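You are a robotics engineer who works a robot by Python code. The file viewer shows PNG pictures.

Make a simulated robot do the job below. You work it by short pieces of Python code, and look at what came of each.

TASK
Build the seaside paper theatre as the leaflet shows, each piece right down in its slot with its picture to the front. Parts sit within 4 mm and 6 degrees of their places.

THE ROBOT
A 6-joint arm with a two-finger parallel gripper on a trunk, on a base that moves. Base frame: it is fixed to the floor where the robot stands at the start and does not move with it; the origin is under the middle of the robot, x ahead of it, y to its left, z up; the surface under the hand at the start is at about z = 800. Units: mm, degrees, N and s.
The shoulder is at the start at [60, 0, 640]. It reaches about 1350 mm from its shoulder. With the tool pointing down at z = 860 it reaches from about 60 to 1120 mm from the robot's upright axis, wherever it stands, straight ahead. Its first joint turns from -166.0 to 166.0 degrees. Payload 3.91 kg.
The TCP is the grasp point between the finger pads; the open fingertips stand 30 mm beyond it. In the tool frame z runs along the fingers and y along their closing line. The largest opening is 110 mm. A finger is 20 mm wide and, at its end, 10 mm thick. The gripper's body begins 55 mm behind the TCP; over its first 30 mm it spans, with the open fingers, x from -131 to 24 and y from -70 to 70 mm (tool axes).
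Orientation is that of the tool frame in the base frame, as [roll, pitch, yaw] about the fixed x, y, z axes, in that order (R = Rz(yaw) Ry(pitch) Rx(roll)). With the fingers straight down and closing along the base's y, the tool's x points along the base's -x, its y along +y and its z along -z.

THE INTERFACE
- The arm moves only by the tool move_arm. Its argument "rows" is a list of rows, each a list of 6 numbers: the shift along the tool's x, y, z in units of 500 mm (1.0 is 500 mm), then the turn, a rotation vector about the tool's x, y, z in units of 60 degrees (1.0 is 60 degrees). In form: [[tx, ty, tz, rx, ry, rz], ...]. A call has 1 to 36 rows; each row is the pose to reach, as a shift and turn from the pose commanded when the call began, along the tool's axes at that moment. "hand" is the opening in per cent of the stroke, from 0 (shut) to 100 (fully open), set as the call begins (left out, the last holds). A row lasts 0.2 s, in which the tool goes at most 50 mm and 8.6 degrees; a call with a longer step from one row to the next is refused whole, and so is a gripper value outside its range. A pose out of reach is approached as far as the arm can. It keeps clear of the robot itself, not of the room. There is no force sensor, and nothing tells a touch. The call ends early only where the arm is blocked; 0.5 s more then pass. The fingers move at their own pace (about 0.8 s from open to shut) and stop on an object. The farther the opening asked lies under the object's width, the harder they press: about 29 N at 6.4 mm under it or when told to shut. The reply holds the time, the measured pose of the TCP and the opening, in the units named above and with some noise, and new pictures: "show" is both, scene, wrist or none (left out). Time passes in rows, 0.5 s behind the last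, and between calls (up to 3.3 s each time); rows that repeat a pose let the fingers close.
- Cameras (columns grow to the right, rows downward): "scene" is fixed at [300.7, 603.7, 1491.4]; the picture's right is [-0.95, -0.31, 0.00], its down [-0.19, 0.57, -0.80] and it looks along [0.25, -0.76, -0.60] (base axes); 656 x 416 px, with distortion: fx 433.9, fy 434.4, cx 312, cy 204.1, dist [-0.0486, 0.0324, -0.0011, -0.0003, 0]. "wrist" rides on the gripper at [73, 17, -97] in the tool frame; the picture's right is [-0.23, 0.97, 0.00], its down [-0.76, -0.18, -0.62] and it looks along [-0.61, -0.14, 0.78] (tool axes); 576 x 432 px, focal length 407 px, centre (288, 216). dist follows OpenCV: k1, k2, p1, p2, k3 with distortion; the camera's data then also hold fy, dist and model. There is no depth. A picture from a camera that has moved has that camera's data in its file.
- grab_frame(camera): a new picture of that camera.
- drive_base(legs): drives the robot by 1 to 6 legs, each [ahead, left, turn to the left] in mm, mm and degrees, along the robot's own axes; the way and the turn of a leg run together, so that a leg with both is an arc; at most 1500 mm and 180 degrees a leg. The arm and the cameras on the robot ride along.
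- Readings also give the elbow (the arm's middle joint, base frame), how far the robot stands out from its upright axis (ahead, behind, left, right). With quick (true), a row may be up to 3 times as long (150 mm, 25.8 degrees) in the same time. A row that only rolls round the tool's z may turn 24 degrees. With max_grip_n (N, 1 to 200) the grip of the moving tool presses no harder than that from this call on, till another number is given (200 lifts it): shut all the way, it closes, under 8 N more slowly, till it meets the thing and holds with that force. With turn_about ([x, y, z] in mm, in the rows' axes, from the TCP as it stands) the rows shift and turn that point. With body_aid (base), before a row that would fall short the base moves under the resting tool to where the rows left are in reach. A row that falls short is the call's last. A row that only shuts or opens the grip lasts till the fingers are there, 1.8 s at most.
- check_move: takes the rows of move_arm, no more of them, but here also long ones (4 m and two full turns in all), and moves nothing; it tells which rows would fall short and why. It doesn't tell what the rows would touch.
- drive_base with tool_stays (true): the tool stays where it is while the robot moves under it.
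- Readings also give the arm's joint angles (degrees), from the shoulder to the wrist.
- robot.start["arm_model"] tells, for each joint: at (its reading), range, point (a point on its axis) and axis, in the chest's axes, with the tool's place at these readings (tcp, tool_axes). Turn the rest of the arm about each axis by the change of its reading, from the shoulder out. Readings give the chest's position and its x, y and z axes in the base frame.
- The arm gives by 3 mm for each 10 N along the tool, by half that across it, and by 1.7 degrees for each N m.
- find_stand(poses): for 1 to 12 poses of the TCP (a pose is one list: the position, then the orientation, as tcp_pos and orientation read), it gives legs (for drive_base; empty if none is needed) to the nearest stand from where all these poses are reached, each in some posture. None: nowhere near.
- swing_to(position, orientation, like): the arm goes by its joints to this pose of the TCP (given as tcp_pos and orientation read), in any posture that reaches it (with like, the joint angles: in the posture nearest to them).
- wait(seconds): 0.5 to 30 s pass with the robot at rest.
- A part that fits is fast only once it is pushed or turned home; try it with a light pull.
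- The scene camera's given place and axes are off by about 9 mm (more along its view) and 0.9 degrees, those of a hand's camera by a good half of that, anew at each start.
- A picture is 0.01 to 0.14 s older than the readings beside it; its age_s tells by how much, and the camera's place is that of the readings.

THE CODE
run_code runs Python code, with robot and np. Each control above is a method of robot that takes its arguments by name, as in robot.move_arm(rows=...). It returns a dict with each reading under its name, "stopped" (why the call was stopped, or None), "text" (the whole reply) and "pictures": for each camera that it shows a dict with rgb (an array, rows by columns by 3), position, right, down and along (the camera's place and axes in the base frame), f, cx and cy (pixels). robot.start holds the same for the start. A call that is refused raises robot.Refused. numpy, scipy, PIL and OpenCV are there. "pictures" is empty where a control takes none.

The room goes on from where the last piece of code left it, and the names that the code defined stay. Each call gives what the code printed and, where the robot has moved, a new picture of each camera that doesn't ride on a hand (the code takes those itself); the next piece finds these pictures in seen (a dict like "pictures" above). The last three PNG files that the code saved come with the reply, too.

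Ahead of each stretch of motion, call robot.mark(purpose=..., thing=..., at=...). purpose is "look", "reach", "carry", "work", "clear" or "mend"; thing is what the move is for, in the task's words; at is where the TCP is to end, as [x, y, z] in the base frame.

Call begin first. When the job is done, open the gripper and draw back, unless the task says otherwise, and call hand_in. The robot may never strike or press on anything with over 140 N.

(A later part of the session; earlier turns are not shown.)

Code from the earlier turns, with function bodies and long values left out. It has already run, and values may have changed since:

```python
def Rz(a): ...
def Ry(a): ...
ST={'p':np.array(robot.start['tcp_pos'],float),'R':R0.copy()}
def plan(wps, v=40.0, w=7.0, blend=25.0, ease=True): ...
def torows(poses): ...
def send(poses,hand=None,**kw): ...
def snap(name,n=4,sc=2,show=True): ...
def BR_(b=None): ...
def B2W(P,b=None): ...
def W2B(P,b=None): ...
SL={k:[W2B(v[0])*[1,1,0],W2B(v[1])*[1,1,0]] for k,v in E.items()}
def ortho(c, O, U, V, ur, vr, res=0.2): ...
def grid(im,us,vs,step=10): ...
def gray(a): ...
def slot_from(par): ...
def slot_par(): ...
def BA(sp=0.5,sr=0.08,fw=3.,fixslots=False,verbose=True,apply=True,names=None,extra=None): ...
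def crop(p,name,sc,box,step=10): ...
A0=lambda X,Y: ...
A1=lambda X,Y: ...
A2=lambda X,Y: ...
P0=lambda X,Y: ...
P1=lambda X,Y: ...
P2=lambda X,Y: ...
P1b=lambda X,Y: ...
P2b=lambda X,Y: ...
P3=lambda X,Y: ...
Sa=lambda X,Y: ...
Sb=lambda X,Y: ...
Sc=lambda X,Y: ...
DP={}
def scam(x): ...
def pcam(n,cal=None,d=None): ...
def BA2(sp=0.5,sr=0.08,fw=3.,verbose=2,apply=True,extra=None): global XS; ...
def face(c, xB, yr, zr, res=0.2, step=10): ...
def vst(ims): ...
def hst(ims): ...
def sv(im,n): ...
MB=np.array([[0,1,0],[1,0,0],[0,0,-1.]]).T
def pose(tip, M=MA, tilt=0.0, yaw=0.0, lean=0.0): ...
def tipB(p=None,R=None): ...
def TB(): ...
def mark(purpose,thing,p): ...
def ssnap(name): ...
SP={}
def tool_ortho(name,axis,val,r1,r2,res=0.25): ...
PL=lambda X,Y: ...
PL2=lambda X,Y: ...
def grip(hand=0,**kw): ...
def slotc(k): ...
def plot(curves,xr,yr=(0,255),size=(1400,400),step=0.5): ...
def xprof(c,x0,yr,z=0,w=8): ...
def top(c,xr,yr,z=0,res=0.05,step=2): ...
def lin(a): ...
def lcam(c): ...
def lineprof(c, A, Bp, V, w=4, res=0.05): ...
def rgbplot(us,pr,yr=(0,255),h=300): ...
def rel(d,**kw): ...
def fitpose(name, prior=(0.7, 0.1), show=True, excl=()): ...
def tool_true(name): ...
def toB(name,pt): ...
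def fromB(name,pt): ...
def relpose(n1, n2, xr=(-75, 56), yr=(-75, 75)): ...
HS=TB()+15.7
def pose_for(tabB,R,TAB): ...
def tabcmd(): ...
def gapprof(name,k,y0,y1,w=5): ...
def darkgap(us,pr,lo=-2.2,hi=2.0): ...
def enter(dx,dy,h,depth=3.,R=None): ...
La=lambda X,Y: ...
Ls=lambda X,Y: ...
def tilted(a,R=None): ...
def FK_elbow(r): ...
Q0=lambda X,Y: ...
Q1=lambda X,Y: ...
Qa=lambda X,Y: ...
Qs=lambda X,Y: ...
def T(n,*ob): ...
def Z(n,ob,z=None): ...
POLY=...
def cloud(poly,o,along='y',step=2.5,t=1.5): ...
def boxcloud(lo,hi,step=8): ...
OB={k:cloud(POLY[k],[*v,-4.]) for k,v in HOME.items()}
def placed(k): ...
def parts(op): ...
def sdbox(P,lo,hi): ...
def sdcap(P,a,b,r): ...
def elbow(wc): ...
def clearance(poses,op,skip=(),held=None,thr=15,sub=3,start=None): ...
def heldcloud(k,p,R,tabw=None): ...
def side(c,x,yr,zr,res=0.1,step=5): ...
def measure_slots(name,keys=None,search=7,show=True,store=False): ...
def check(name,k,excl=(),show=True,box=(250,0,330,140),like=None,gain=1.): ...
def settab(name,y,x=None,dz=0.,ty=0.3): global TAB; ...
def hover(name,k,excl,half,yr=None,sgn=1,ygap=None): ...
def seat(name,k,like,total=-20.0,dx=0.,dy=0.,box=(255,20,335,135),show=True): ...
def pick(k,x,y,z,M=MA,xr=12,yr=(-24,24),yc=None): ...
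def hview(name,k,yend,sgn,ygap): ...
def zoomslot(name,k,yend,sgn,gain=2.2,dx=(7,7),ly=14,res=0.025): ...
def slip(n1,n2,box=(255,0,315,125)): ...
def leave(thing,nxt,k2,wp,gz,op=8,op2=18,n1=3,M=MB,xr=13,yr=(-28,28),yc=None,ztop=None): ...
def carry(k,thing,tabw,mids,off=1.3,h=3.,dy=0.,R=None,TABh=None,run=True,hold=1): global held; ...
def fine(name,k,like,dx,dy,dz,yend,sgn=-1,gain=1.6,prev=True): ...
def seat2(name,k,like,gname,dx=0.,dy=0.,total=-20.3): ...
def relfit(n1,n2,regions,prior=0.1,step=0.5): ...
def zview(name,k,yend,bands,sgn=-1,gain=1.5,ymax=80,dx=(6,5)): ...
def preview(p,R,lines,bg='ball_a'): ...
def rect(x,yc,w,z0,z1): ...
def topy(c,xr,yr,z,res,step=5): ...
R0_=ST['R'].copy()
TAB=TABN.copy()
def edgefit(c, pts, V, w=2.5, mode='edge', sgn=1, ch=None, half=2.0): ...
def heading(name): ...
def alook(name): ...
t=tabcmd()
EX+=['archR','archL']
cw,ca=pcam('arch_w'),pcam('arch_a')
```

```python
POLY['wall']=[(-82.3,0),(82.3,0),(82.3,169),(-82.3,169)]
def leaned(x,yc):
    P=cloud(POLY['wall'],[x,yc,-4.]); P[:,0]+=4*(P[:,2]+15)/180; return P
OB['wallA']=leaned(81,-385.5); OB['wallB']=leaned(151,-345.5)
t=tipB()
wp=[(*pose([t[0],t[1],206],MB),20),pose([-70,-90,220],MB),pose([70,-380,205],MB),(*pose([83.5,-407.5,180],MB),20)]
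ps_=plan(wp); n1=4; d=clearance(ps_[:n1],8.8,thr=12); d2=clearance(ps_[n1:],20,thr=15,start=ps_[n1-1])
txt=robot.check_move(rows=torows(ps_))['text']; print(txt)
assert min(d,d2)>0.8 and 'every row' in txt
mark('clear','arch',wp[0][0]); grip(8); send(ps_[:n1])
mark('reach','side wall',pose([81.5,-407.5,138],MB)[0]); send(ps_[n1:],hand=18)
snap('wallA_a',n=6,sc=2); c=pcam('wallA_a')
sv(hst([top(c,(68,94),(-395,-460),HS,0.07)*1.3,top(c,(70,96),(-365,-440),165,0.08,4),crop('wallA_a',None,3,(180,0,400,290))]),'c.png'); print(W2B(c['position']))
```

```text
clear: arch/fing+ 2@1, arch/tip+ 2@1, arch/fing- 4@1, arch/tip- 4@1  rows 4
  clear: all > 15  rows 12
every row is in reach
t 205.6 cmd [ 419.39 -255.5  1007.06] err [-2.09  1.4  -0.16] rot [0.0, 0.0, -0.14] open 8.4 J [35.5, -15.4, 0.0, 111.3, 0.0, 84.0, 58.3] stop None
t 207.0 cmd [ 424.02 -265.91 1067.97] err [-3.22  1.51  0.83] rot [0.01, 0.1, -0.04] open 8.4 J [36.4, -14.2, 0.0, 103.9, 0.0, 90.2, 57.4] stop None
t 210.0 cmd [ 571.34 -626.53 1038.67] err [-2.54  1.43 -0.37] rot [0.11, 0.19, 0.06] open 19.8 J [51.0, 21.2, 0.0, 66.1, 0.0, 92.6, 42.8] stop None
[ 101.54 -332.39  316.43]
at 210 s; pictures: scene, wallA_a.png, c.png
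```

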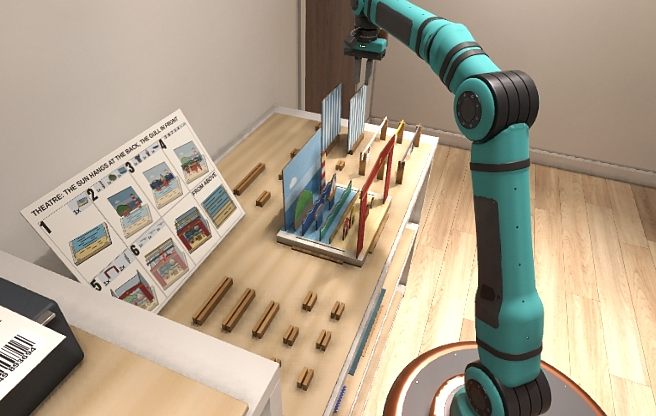

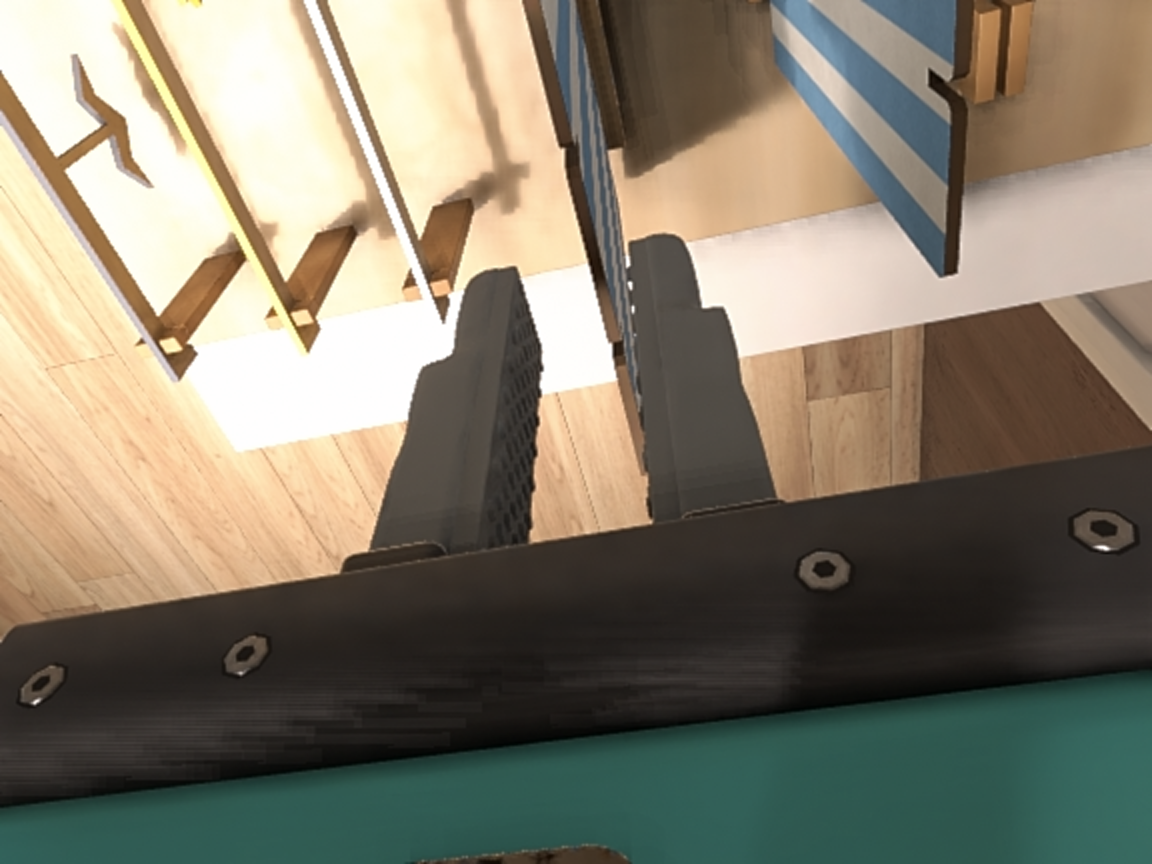

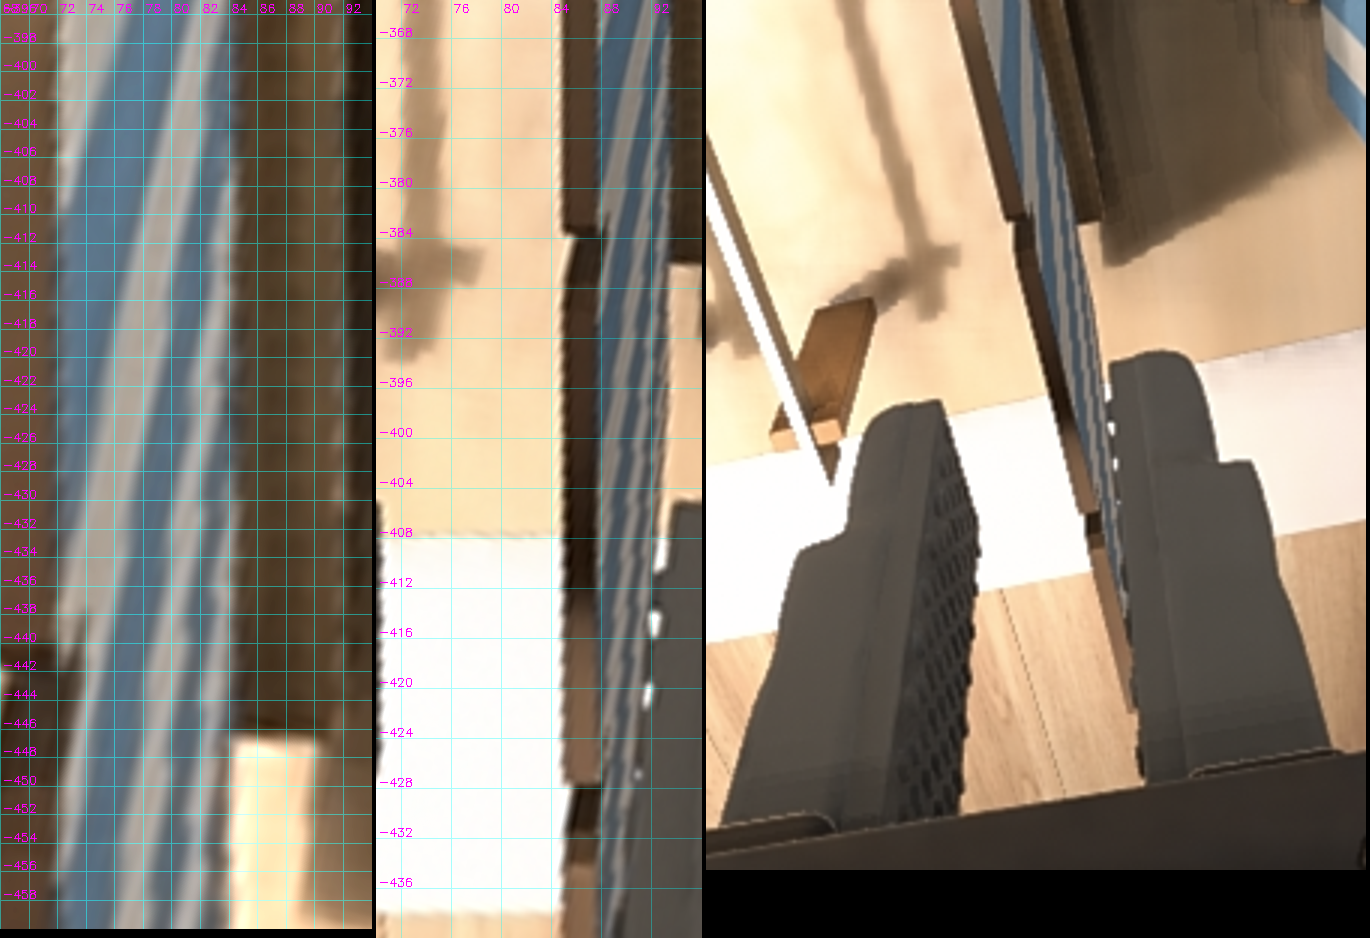

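```python
ps_=plan([(*pose([84.5,-408.5,164],MB),18),(*pose([82.5,-408.5,136],MB),20)]); d=clearance(ps_,20,thr=15,skip=('wallA',)); assert d>2
send(ps_); grip(0)
snap('wallA_g',n=8,show=False); c=pcam('wallA_g'); ssnap('wallA_g')
sv(hst([top(c,(70,96),(-405,-465),HS,0.065)*1.3,side(c,84.2,(-370,-470),(60,-25),0.15,5),crop('wallA_g',None,6,(250,0,330,146))]),'c.png'); print(W2B(c['position']))
```

```text
clear: all > 15  rows 4
t 211.4 cmd [ 570.28 -627.47  994.67] err [-2.08 -0.23  1.83] rot [0.01, 0.1, 0.06] open 19.8 J [51.0, 20.8, 0.0, 71.1, 0.0, 87.9, 42.7] stop None
t 212.0 cmd [ 570.28 -627.47  994.67] err [-2.38 -1.33  0.73] rot [0.12, 0.29, 0.06] open 2.6 J [51.0, 20.9, 0.0, 71.0, -0.1, 88.1, 42.7] stop None
[ 100.54 -333.39  272.43]
at 212 s; pictures: scene, c.png
```

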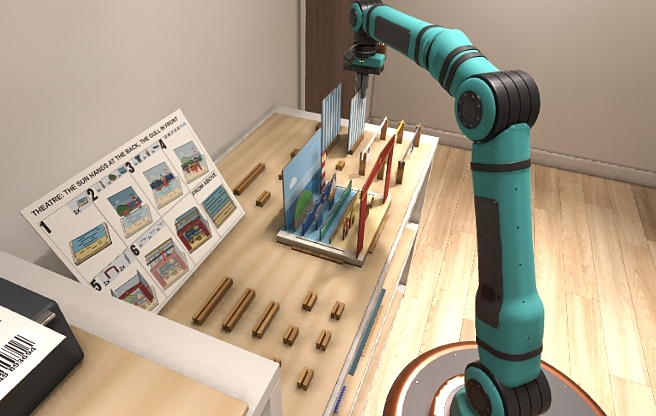

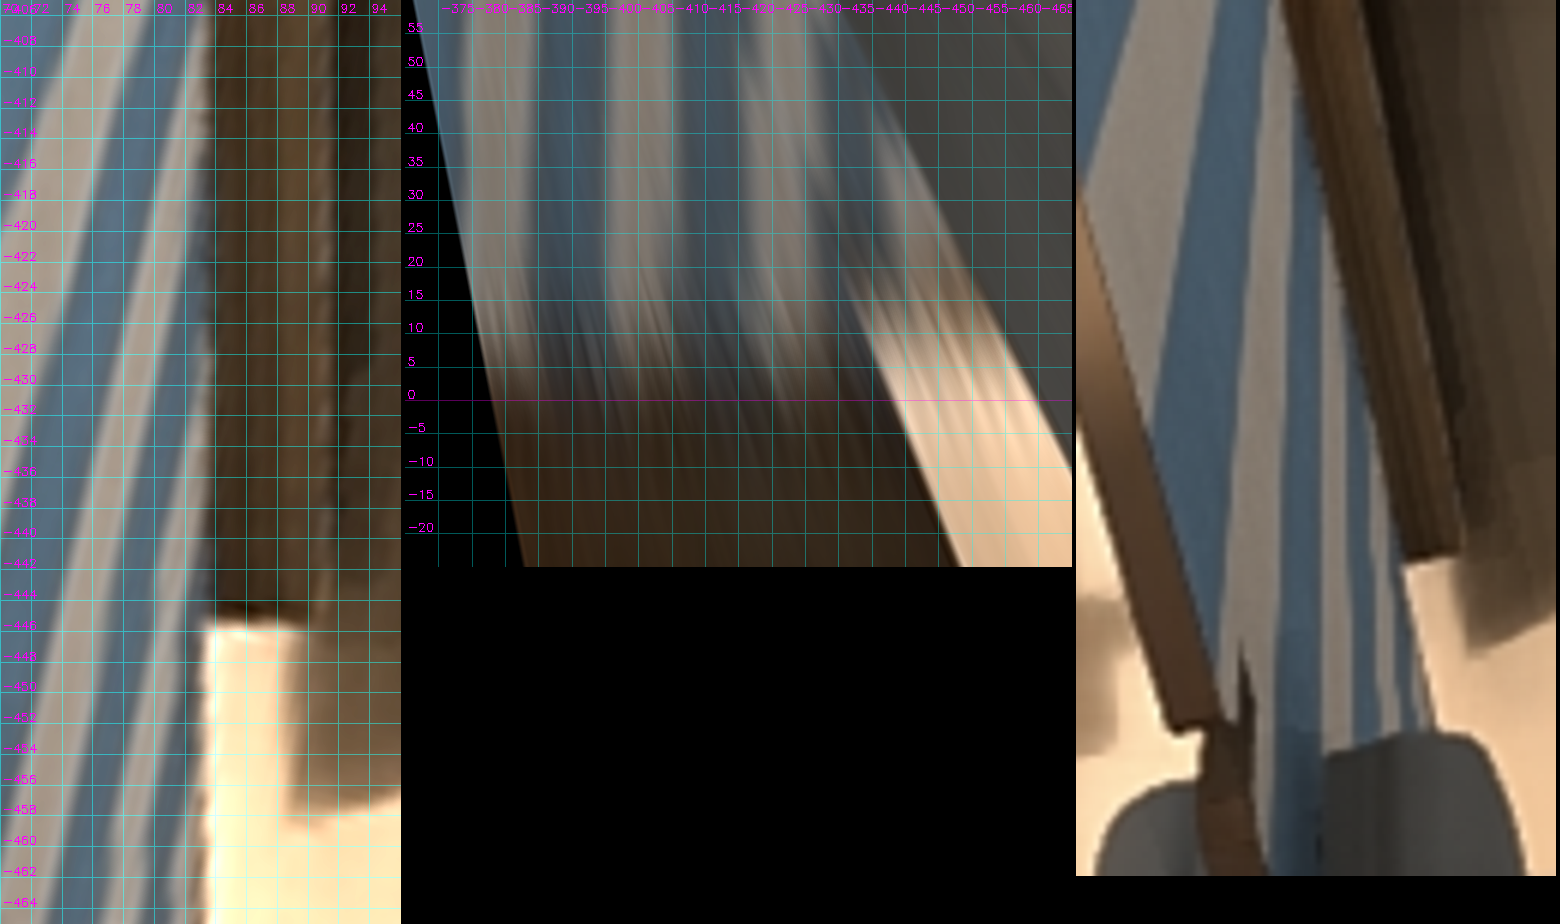

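```python
settab('wallA_g',-385.7); TABC=TAB.copy(); TABF=TAB+[-59.5,0,0]
R0_=ST['R'].copy()
def turned(yaw,lean=0.,R=None): return BR_()@Ry(lean)@Rz(yaw)@BR_().T@(R0_ if R is None else R)
RW=turned(90); RT=turned(90,1.5)
P=np.vstack([cloud(POLY['wall'],[82.5,-385.7,-4.]),cloud([(-59.5,-17.5),(59.5,-17.5),(59.5,0),(-59.5,0)],[82.5,-385.7,-4.])]); held=(B2W(P)-ST['p'])@ST['R']
t=tabcmd(); s=slotc('wallL'); xe=SL['wallL'][1][0]
wp=[(*pose_for(t+[0,0,24],R0_,TABC),16),(*pose_for([66,-345,75],turned(12),TABC),32),pose_for([25,-215,196],turned(55),TABC),pose_for([8,-90,204],turned(82),TABC),pose_for([6,85,200],RW,TABC),pose_for([4,130,160],RT,TABC),pose_for([1,124,35],RT,TABC),(*pose_for([xe-2.0,s[1],9],RT,TABF),14),(*pose_for([xe-2.0,s[1]-0.8,3.5],RT,TABF),2.5)]
ps_=plan(wp,w=7.5); d=clearance(ps_,3,skip=('wallA','table'),held=held,thr=25)
txt=robot.check_move(rows=torows(ps_))['text']; print(txt,len(ps_))
assert d>2 and 'every row' in txt
mark('carry','side wall',pose_for([s[0],s[1],-17.5],RW,TABC)[0]); send(ps_)
TAB=TABF.copy()
snap('wallA_h',n=8,sc=2); DP['wallA_h']=np.zeros(6); ssnap('wallA_h'); c=pcam('wallA_h'); print(W2B(c['position']),tabcmd())
def topx(c,xr,yr,z,res,step=2,gain=1.):
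    im,us,vs=ortho(c,B2W([0,0,z]),BR_()[:,0],BR_()[:,1],xr,yr,res); return grid(im*gain,us,vs,step)
sv(topx(c,(-5,75),(128,106),0,0.05,2,1.2),'c.png')
```

```text
TAB [ 22.8    0.3  187.39]
  clear: base/held 4@29, waveB/held 6@29, waveG/held 6@29, dune/held 6@29, arch/held 7@29, hill/held 7@29, sky/held 8@29, whale/held 24@29  rows 29
every row is in reach 29
t 218.2 cmd [ 549.28 -100.66 1020.46] err [-1.48  1.66  0.94] rot [-0.1, 0.01, -0.23] open 2.6 J [11.4, -9.2, 0.0, 104.5, -0.4, 86.0, -7.4] stop None
[-45.34 133.84 300.14] [ 58.75 116.09   3.5 ]
at 218 s; pictures: scene, wallA_h.png, c.png
```

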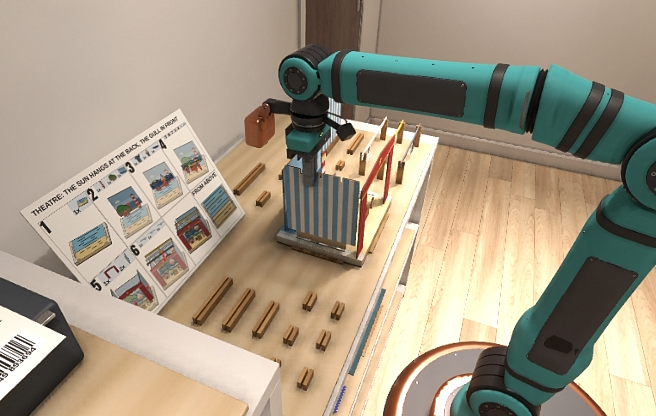

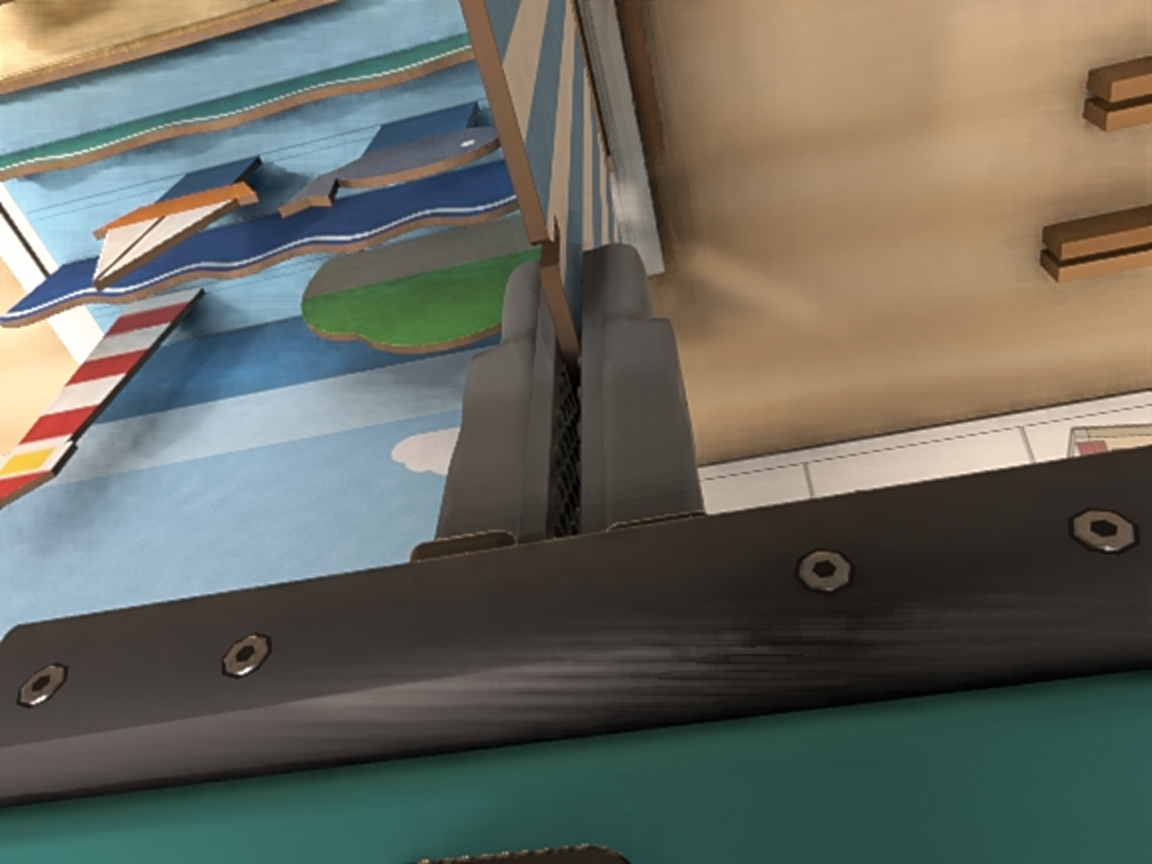

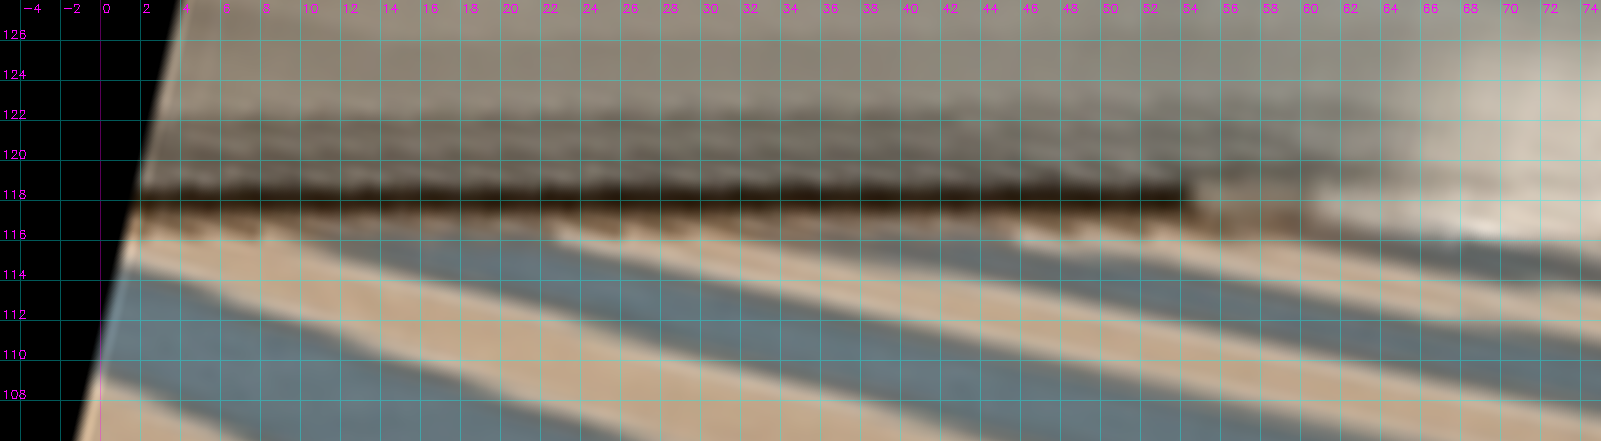

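```python
def wlook(name,k,new=True,gain=1.4,scene=True):
    if new: snap(name,n=8,show=False); DP[name]=np.zeros(6); ssnap(name)
    c=pcam(name); y=slotc(k)[1]; cur=[]
    for x0,x1 in ((6,20),(20,36),(36,52),(55.5,59),(62,66)):
        us,pr=lineprof(lcam(c),B2W([x0,y,0]),B2W([x1,y,0]),BR_()[:,1],5); cur.append((us,pr.mean(1)))
    ims=[topx(c,(5,72),(y+7,y-7),0,0.045,1,gain),plot(cur,(-5,5),(0,90),(1480,380),0.5)]
    if scene:
        im,us,vs=ortho(SP[name],B2W([0,y+1.5,0]),BR_()[:,0],[0,0,1.],(90,-90),(30,-10),0.121); ims.append(grid(im*1.4,us,vs,5))
    sv(vst(ims),'c.png'); print('cam',W2B(c['position']),'corner cmd',tabcmd())
wlook('wallA_h','wallL',new=False)
```

```text
cam [-45.34 133.84 300.14] corner cmd [ 58.75 116.09   3.5 ]
at 218 s; pictures: c.png
```

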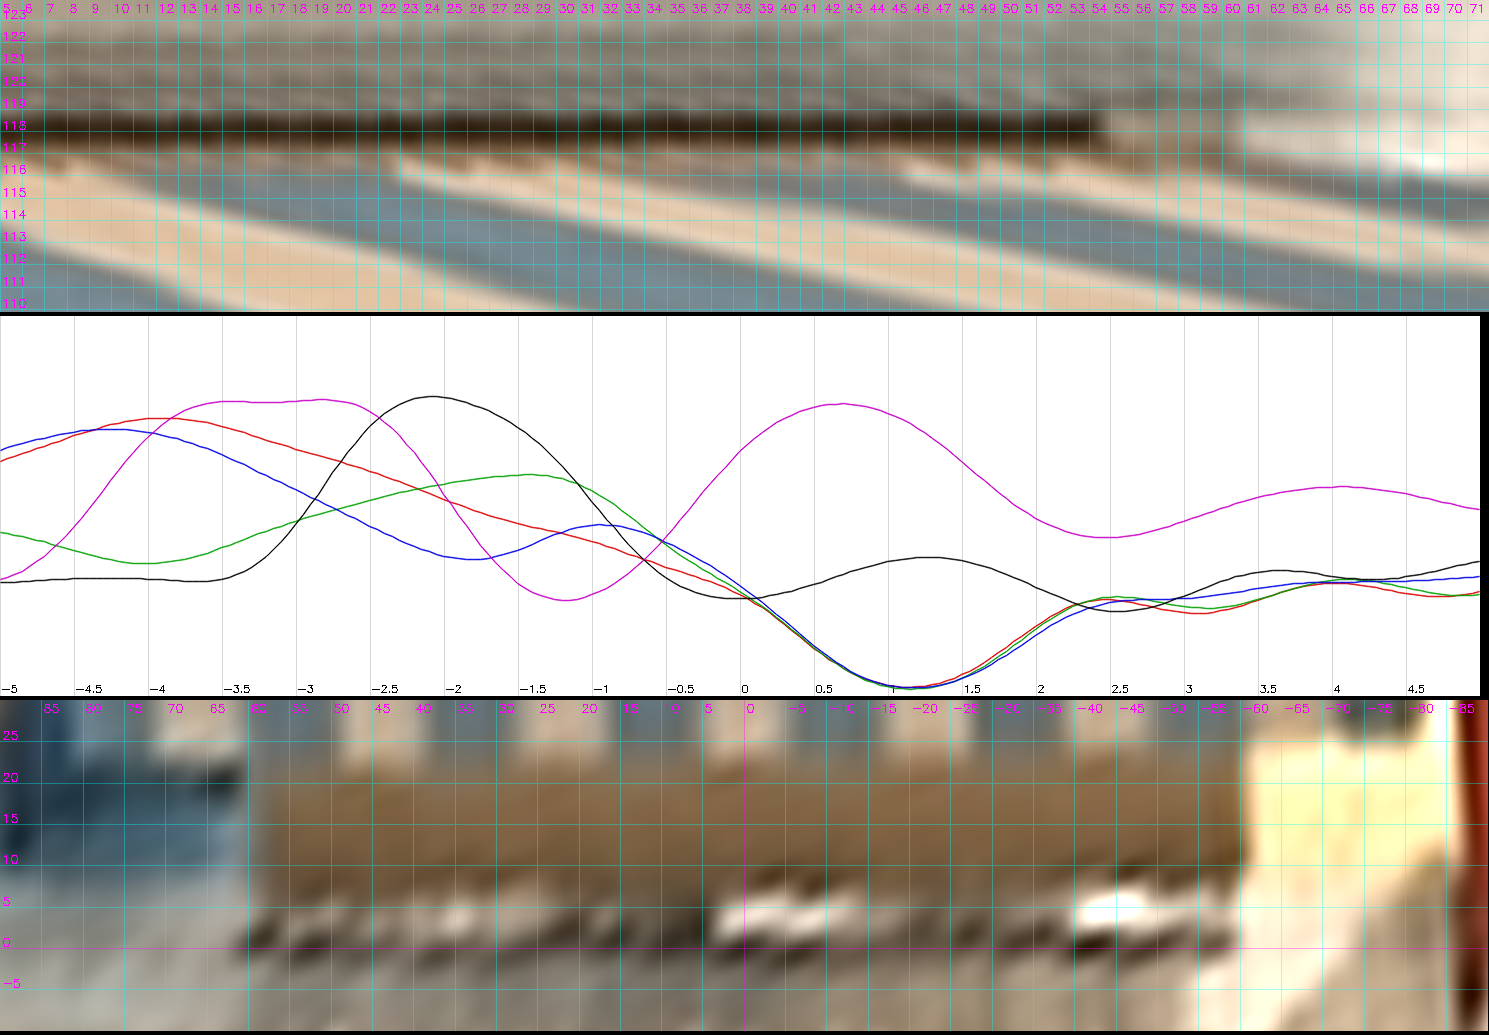

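```python
t=tabcmd(); RT=turned(90.15,1.5); RW=turned(90.15)
send([pose_for([t[0]+0.3*f,t[1]+0.95*f,z],RT,TAB) for f,z in ((0.7,2.9),(1,2.0),(1,1.1),(1,0.1),(1,-1.1),(1,-2.4))])
wlook('wallA_h2','wallL')
```

```text
t 219.6 cmd [ 549.64  -99.82 1014.56] err [-2.84  1.12  0.84] rot [-0.2, 0.01, 0.12] open 2.6 J [11.4, -9.3, 0.0, 105.2, -0.4, 85.4, -7.9] stop None
cam [-45.08 134.49 294.25] corner cmd [ 59.05 117.04  -2.4 ]
at 220 s; pictures: scene, c.png
```

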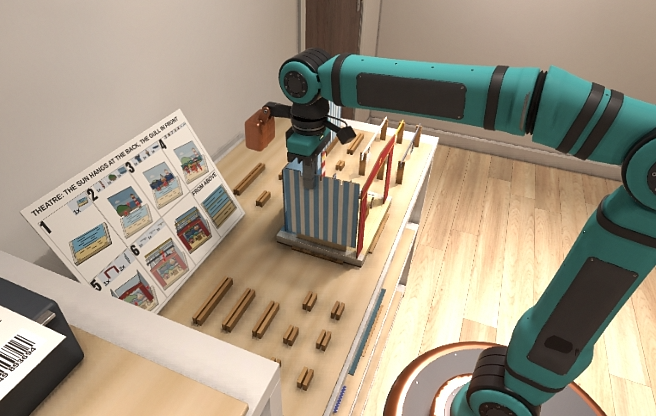

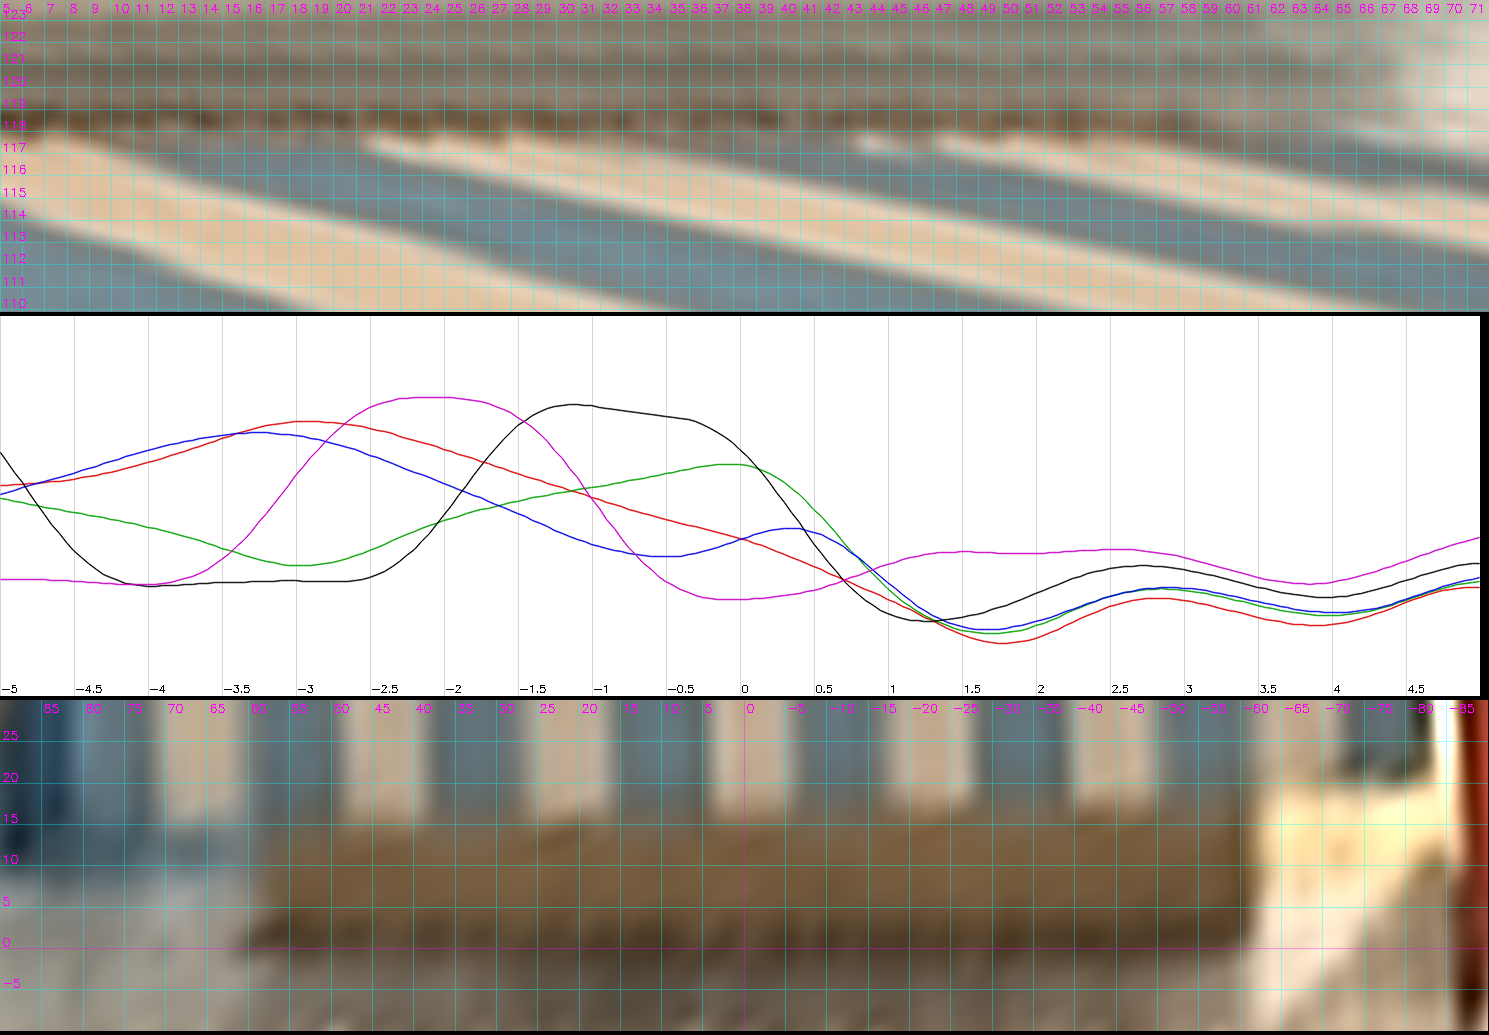

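```python
t=tabcmd()
send([pose_for([t[0]+dx,t[1],z],turned(90.15,a),TAB) for dx,z,a in ((1.0,-2.4,1.5),(2.2,-2.4,1.5),(2.6,-2.5,1.4),(2.6,-2.8,0.9),(2.5,-3.2,0.4),(2.4,-4.0,0.))])
wlook('wallA_h3','wallL'); sv(slip('wallA_h2','wallA_h3',(225,0,335,140)),'a.png')
```

```text
t 221.3 cmd [ 547.13  -99.66 1012.06] err [-2.73  0.56  1.14] rot [-0.01, -0.1, 0.01] open 2.6 J [11.5, -10.0, 0.0, 106.1, 0.0, 83.8, -8.0] stop None
cam [-50.41 134.49 289.82] corner cmd [ 61.45 117.04  -4.  ]
at 221 s; pictures: scene, c.png, a.png
```

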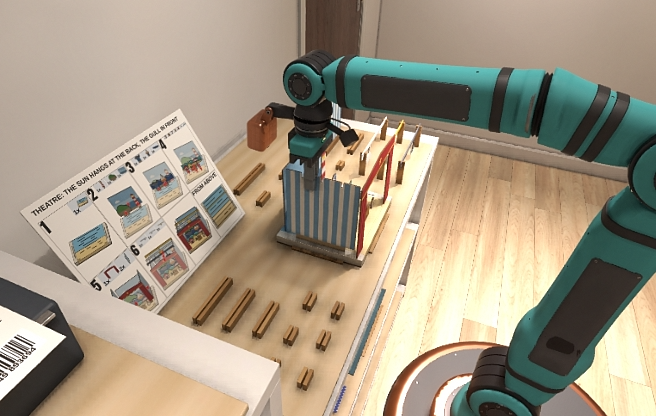

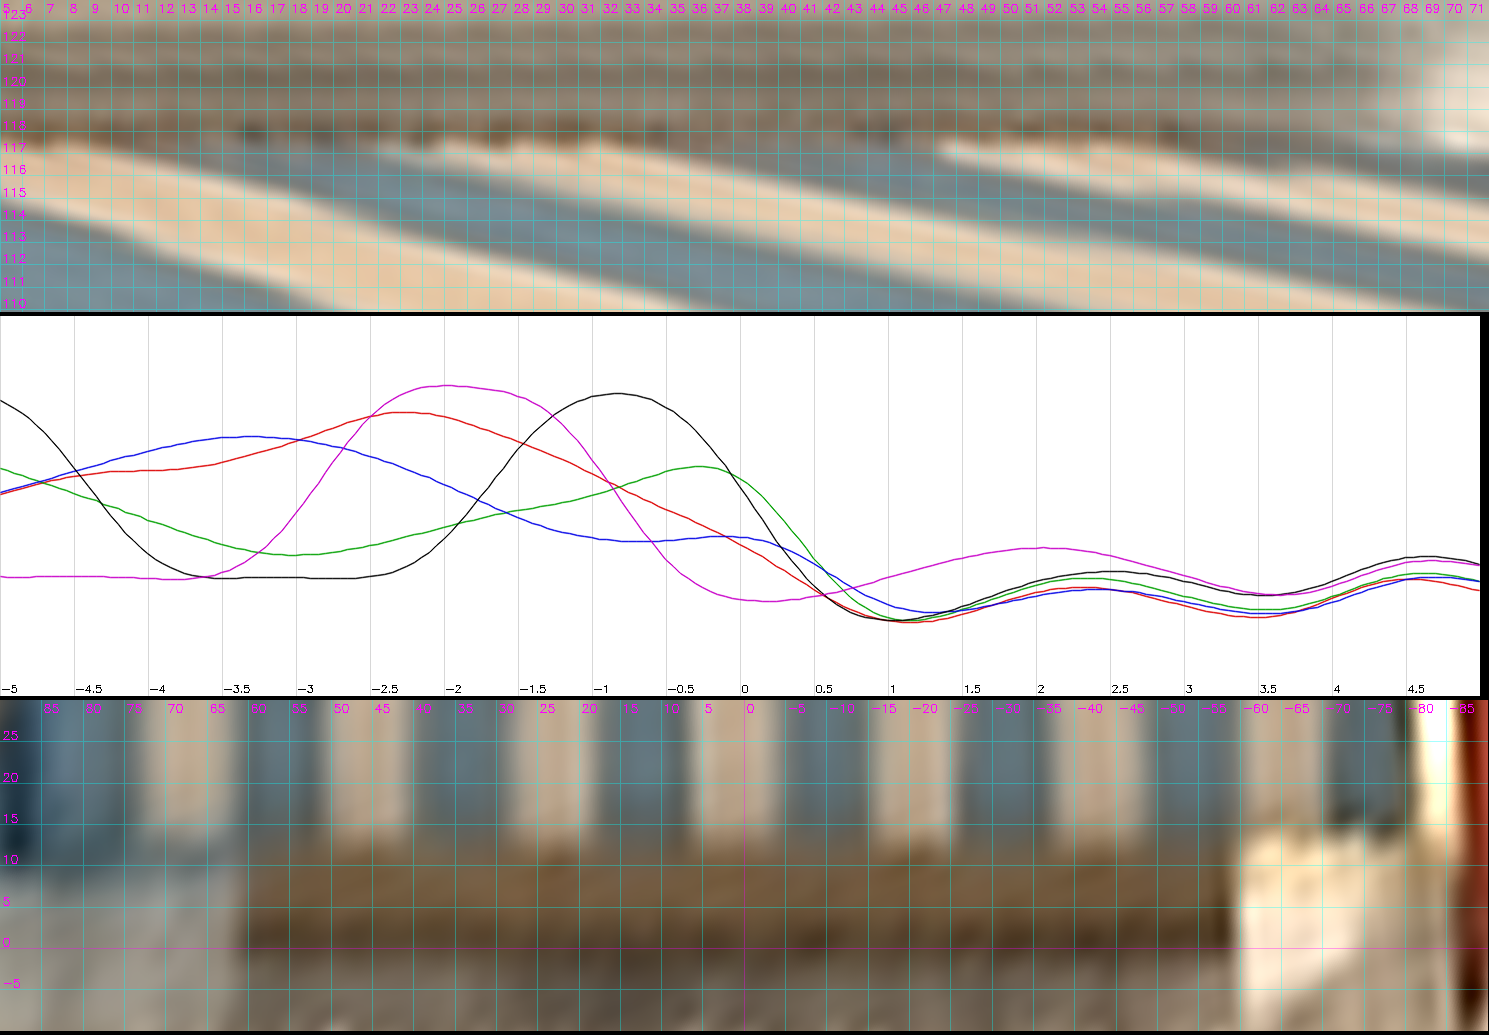

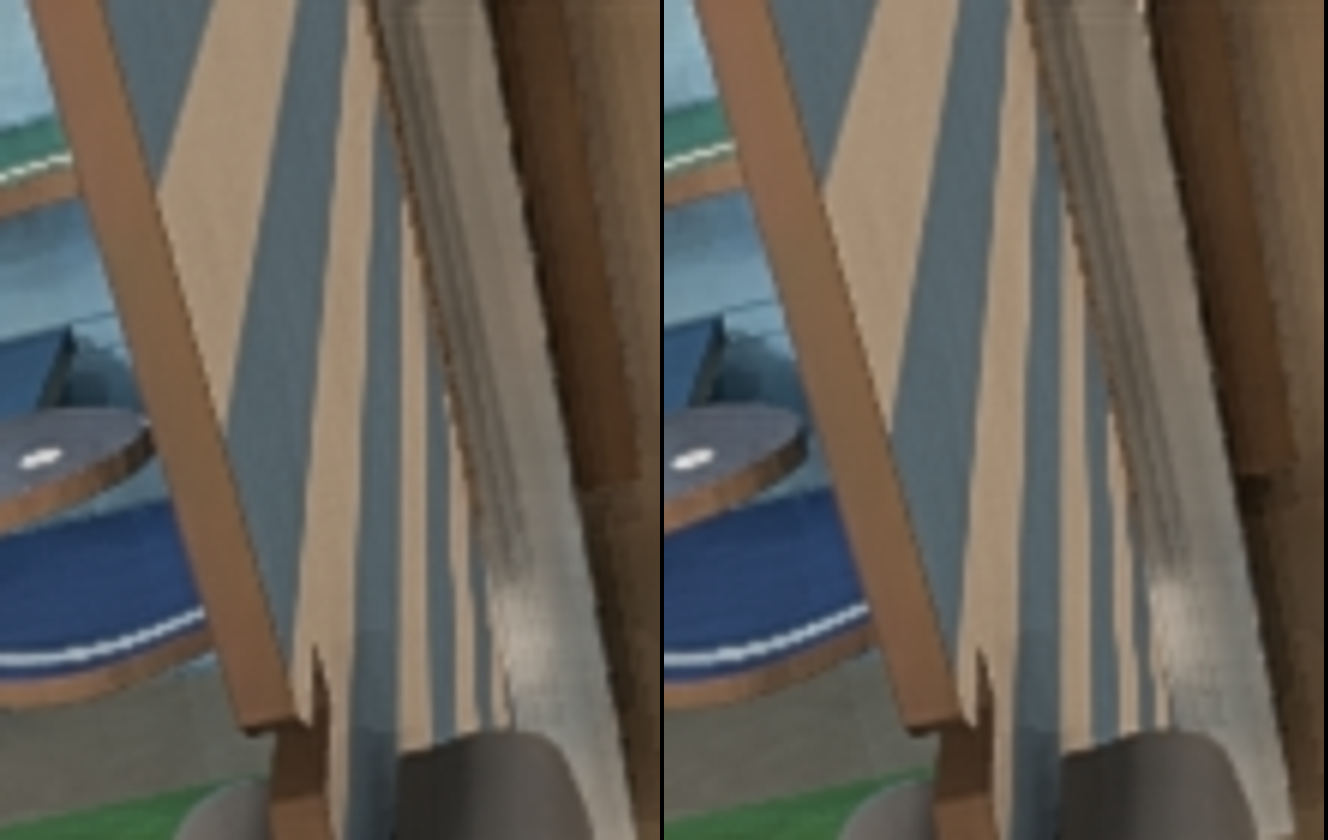

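```python
t=tabcmd(); rel([-0.2,0,-20.2-t[2]],v=6)
wlook('wallA_h4','wallL'); sv(slip('wallA_h3','wallA_h4',(225,0,335,140)),'a.png'); print(tipB())
```

```text
t 222.6 cmd [546.93 -99.64 995.86] err [-3.33  0.44  5.04] rot [0.0, -0.0, 0.01] open 2.6 J [11.5, -9.9, 0.0, 107.4, 0.0, 82.4, -7.9] stop None
cam [-50.61 134.49 273.62] corner cmd [ 61.25 117.04 -20.2 ]
[ 24.55 116.65 137.19]
at 223 s; pictures: scene, c.png, a.png
```

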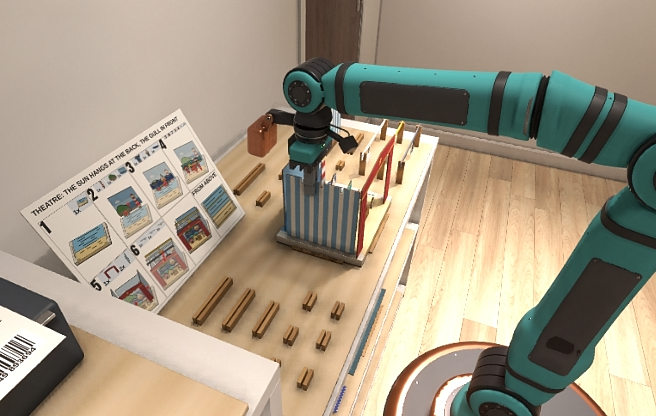

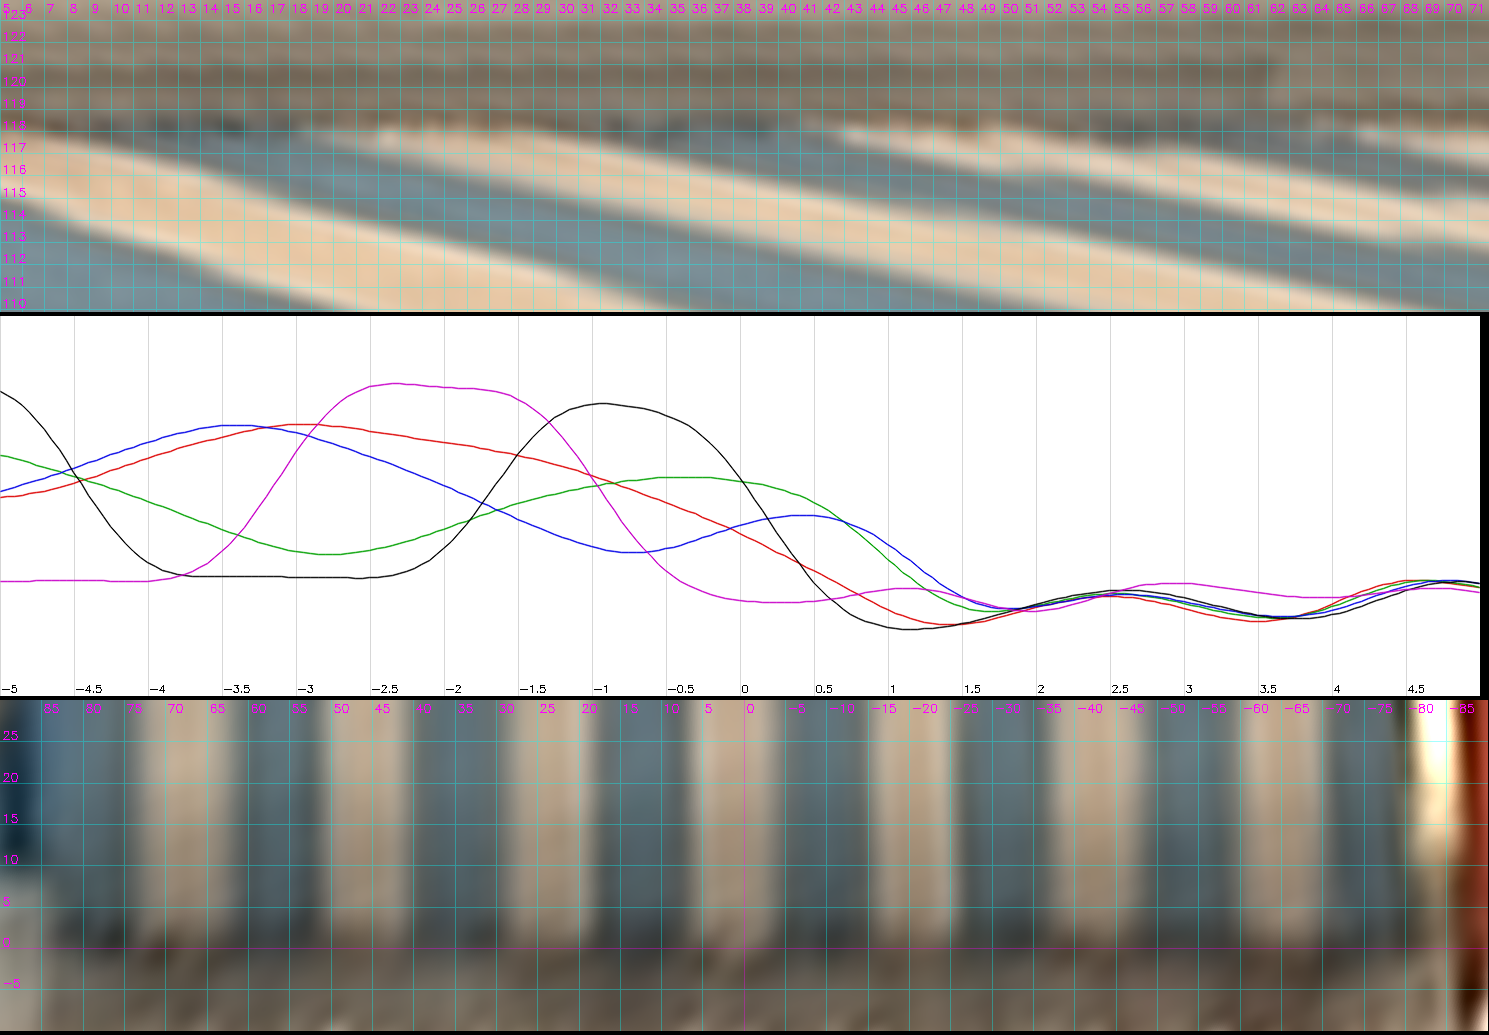

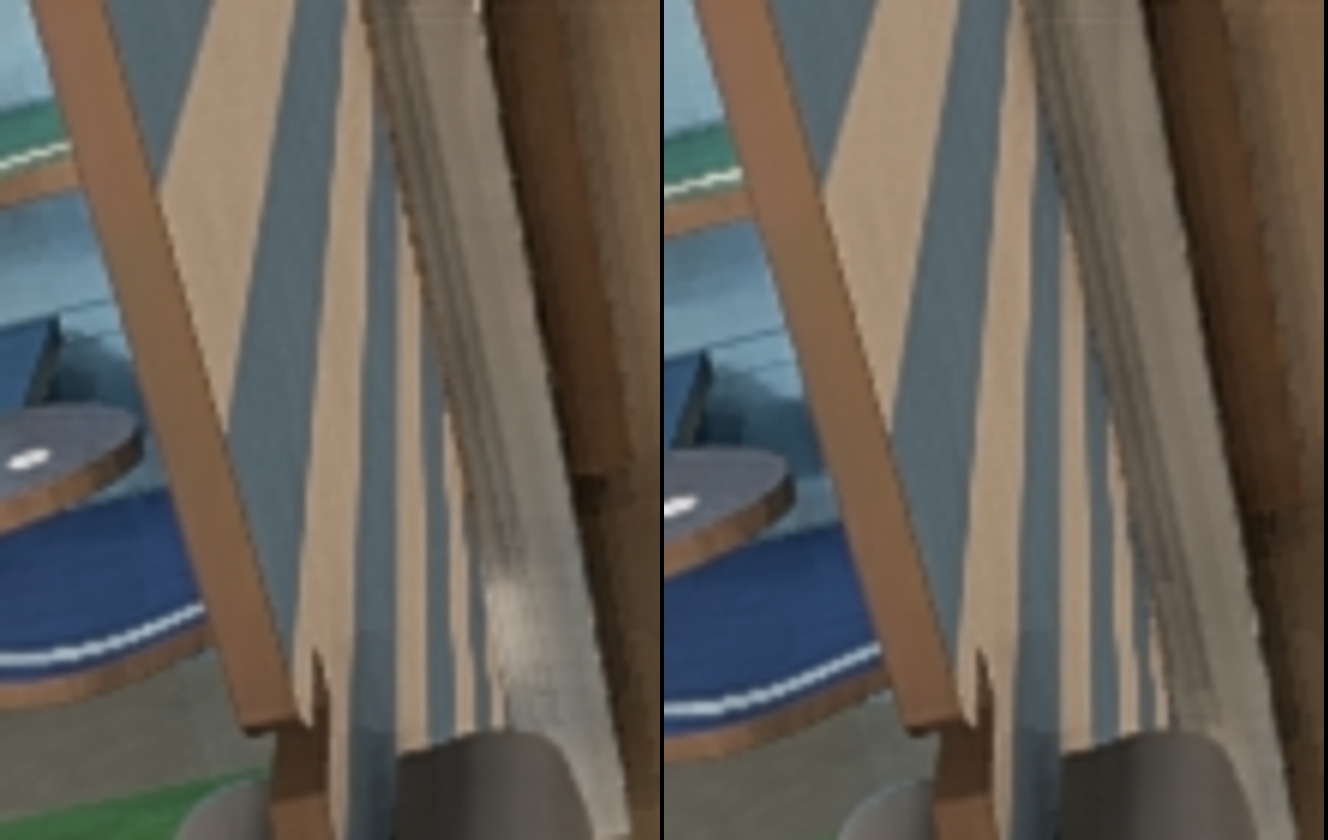

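```python
OB['wallA']=cloud(POLY['wall'],[0.55,116.9,0.],along='x'); EX.append('wallL')
t=tipB()
wp=[(*pose([t[0],t[1],186],MB,yaw=90.15),20),pose([36,70,204],MB,yaw=82),pose([145,-335,200],MB,yaw=3),(*pose([154,-368,180],MB),20)]
ps_=plan(wp,w=7.5); n1=4; d=clearance(ps_[:n1],8.8,thr=12); d2=clearance(ps_[n1:],20,thr=20,start=ps_[n1-1])
txt=robot.check_move(rows=torows(ps_))['text']; print(txt)
assert min(d,d2)>0.8 and 'every row' in txt
mark('clear','side wall',wp[0][0]); grip(8); send(ps_[:n1])
mark('reach','side wall',pose([152,-368,136],MB)[0]); send(ps_[n1:],hand=18)
snap('wallB_a',n=6,sc=2); c=pcam('wallB_a')
sv(hst([top(c,(138,164),(-355,-420),HS,0.07)*1.3,top(c,(140,166),(-325,-400),165,0.08,4),crop('wallB_a',None,3,(180,0,400,290))]),'c.png'); print(W2B(c['position']))
```

```text
clear: wallA/tip+ 3@3, wallA/fing+ 3@1, wallA/fing- 3@1, wallA/tip- 3@1  rows 4
  clear: wallB/tip+ 16@14, wallB/tip- 17@14  rows 14
every row is in reach
t 223.1 cmd [546.93 -99.64 995.86] err [-2.83  0.44  0.34] rot [0.01, 0.1, 0.01] open 9.1 J [11.5, -9.9, 0.0, 107.8, -0.1, 82.1, -7.9] stop None
t 224.5 cmd [ 551.87 -127.6  1055.31] err [-2.27  0.1   1.39] rot [0.11, 0.08, 0.23] open 9.1 J [14.6, -8.8, 0.0, 100.4, 0.1, 88.4, -6.5] stop None
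t 227.8 cmd [ 644.29 -591.75 1038.67] err [-0.39  1.05  0.63] rot [0.19, -0.21, -0.14] open 20.0 J [45.5, 23.8, 0.0, 62.0, 0.3, 93.9, 48.4] stop None
[ 172.04 -292.89  316.43]
at 228 s; pictures: scene, wallB_a.png, c.png
```

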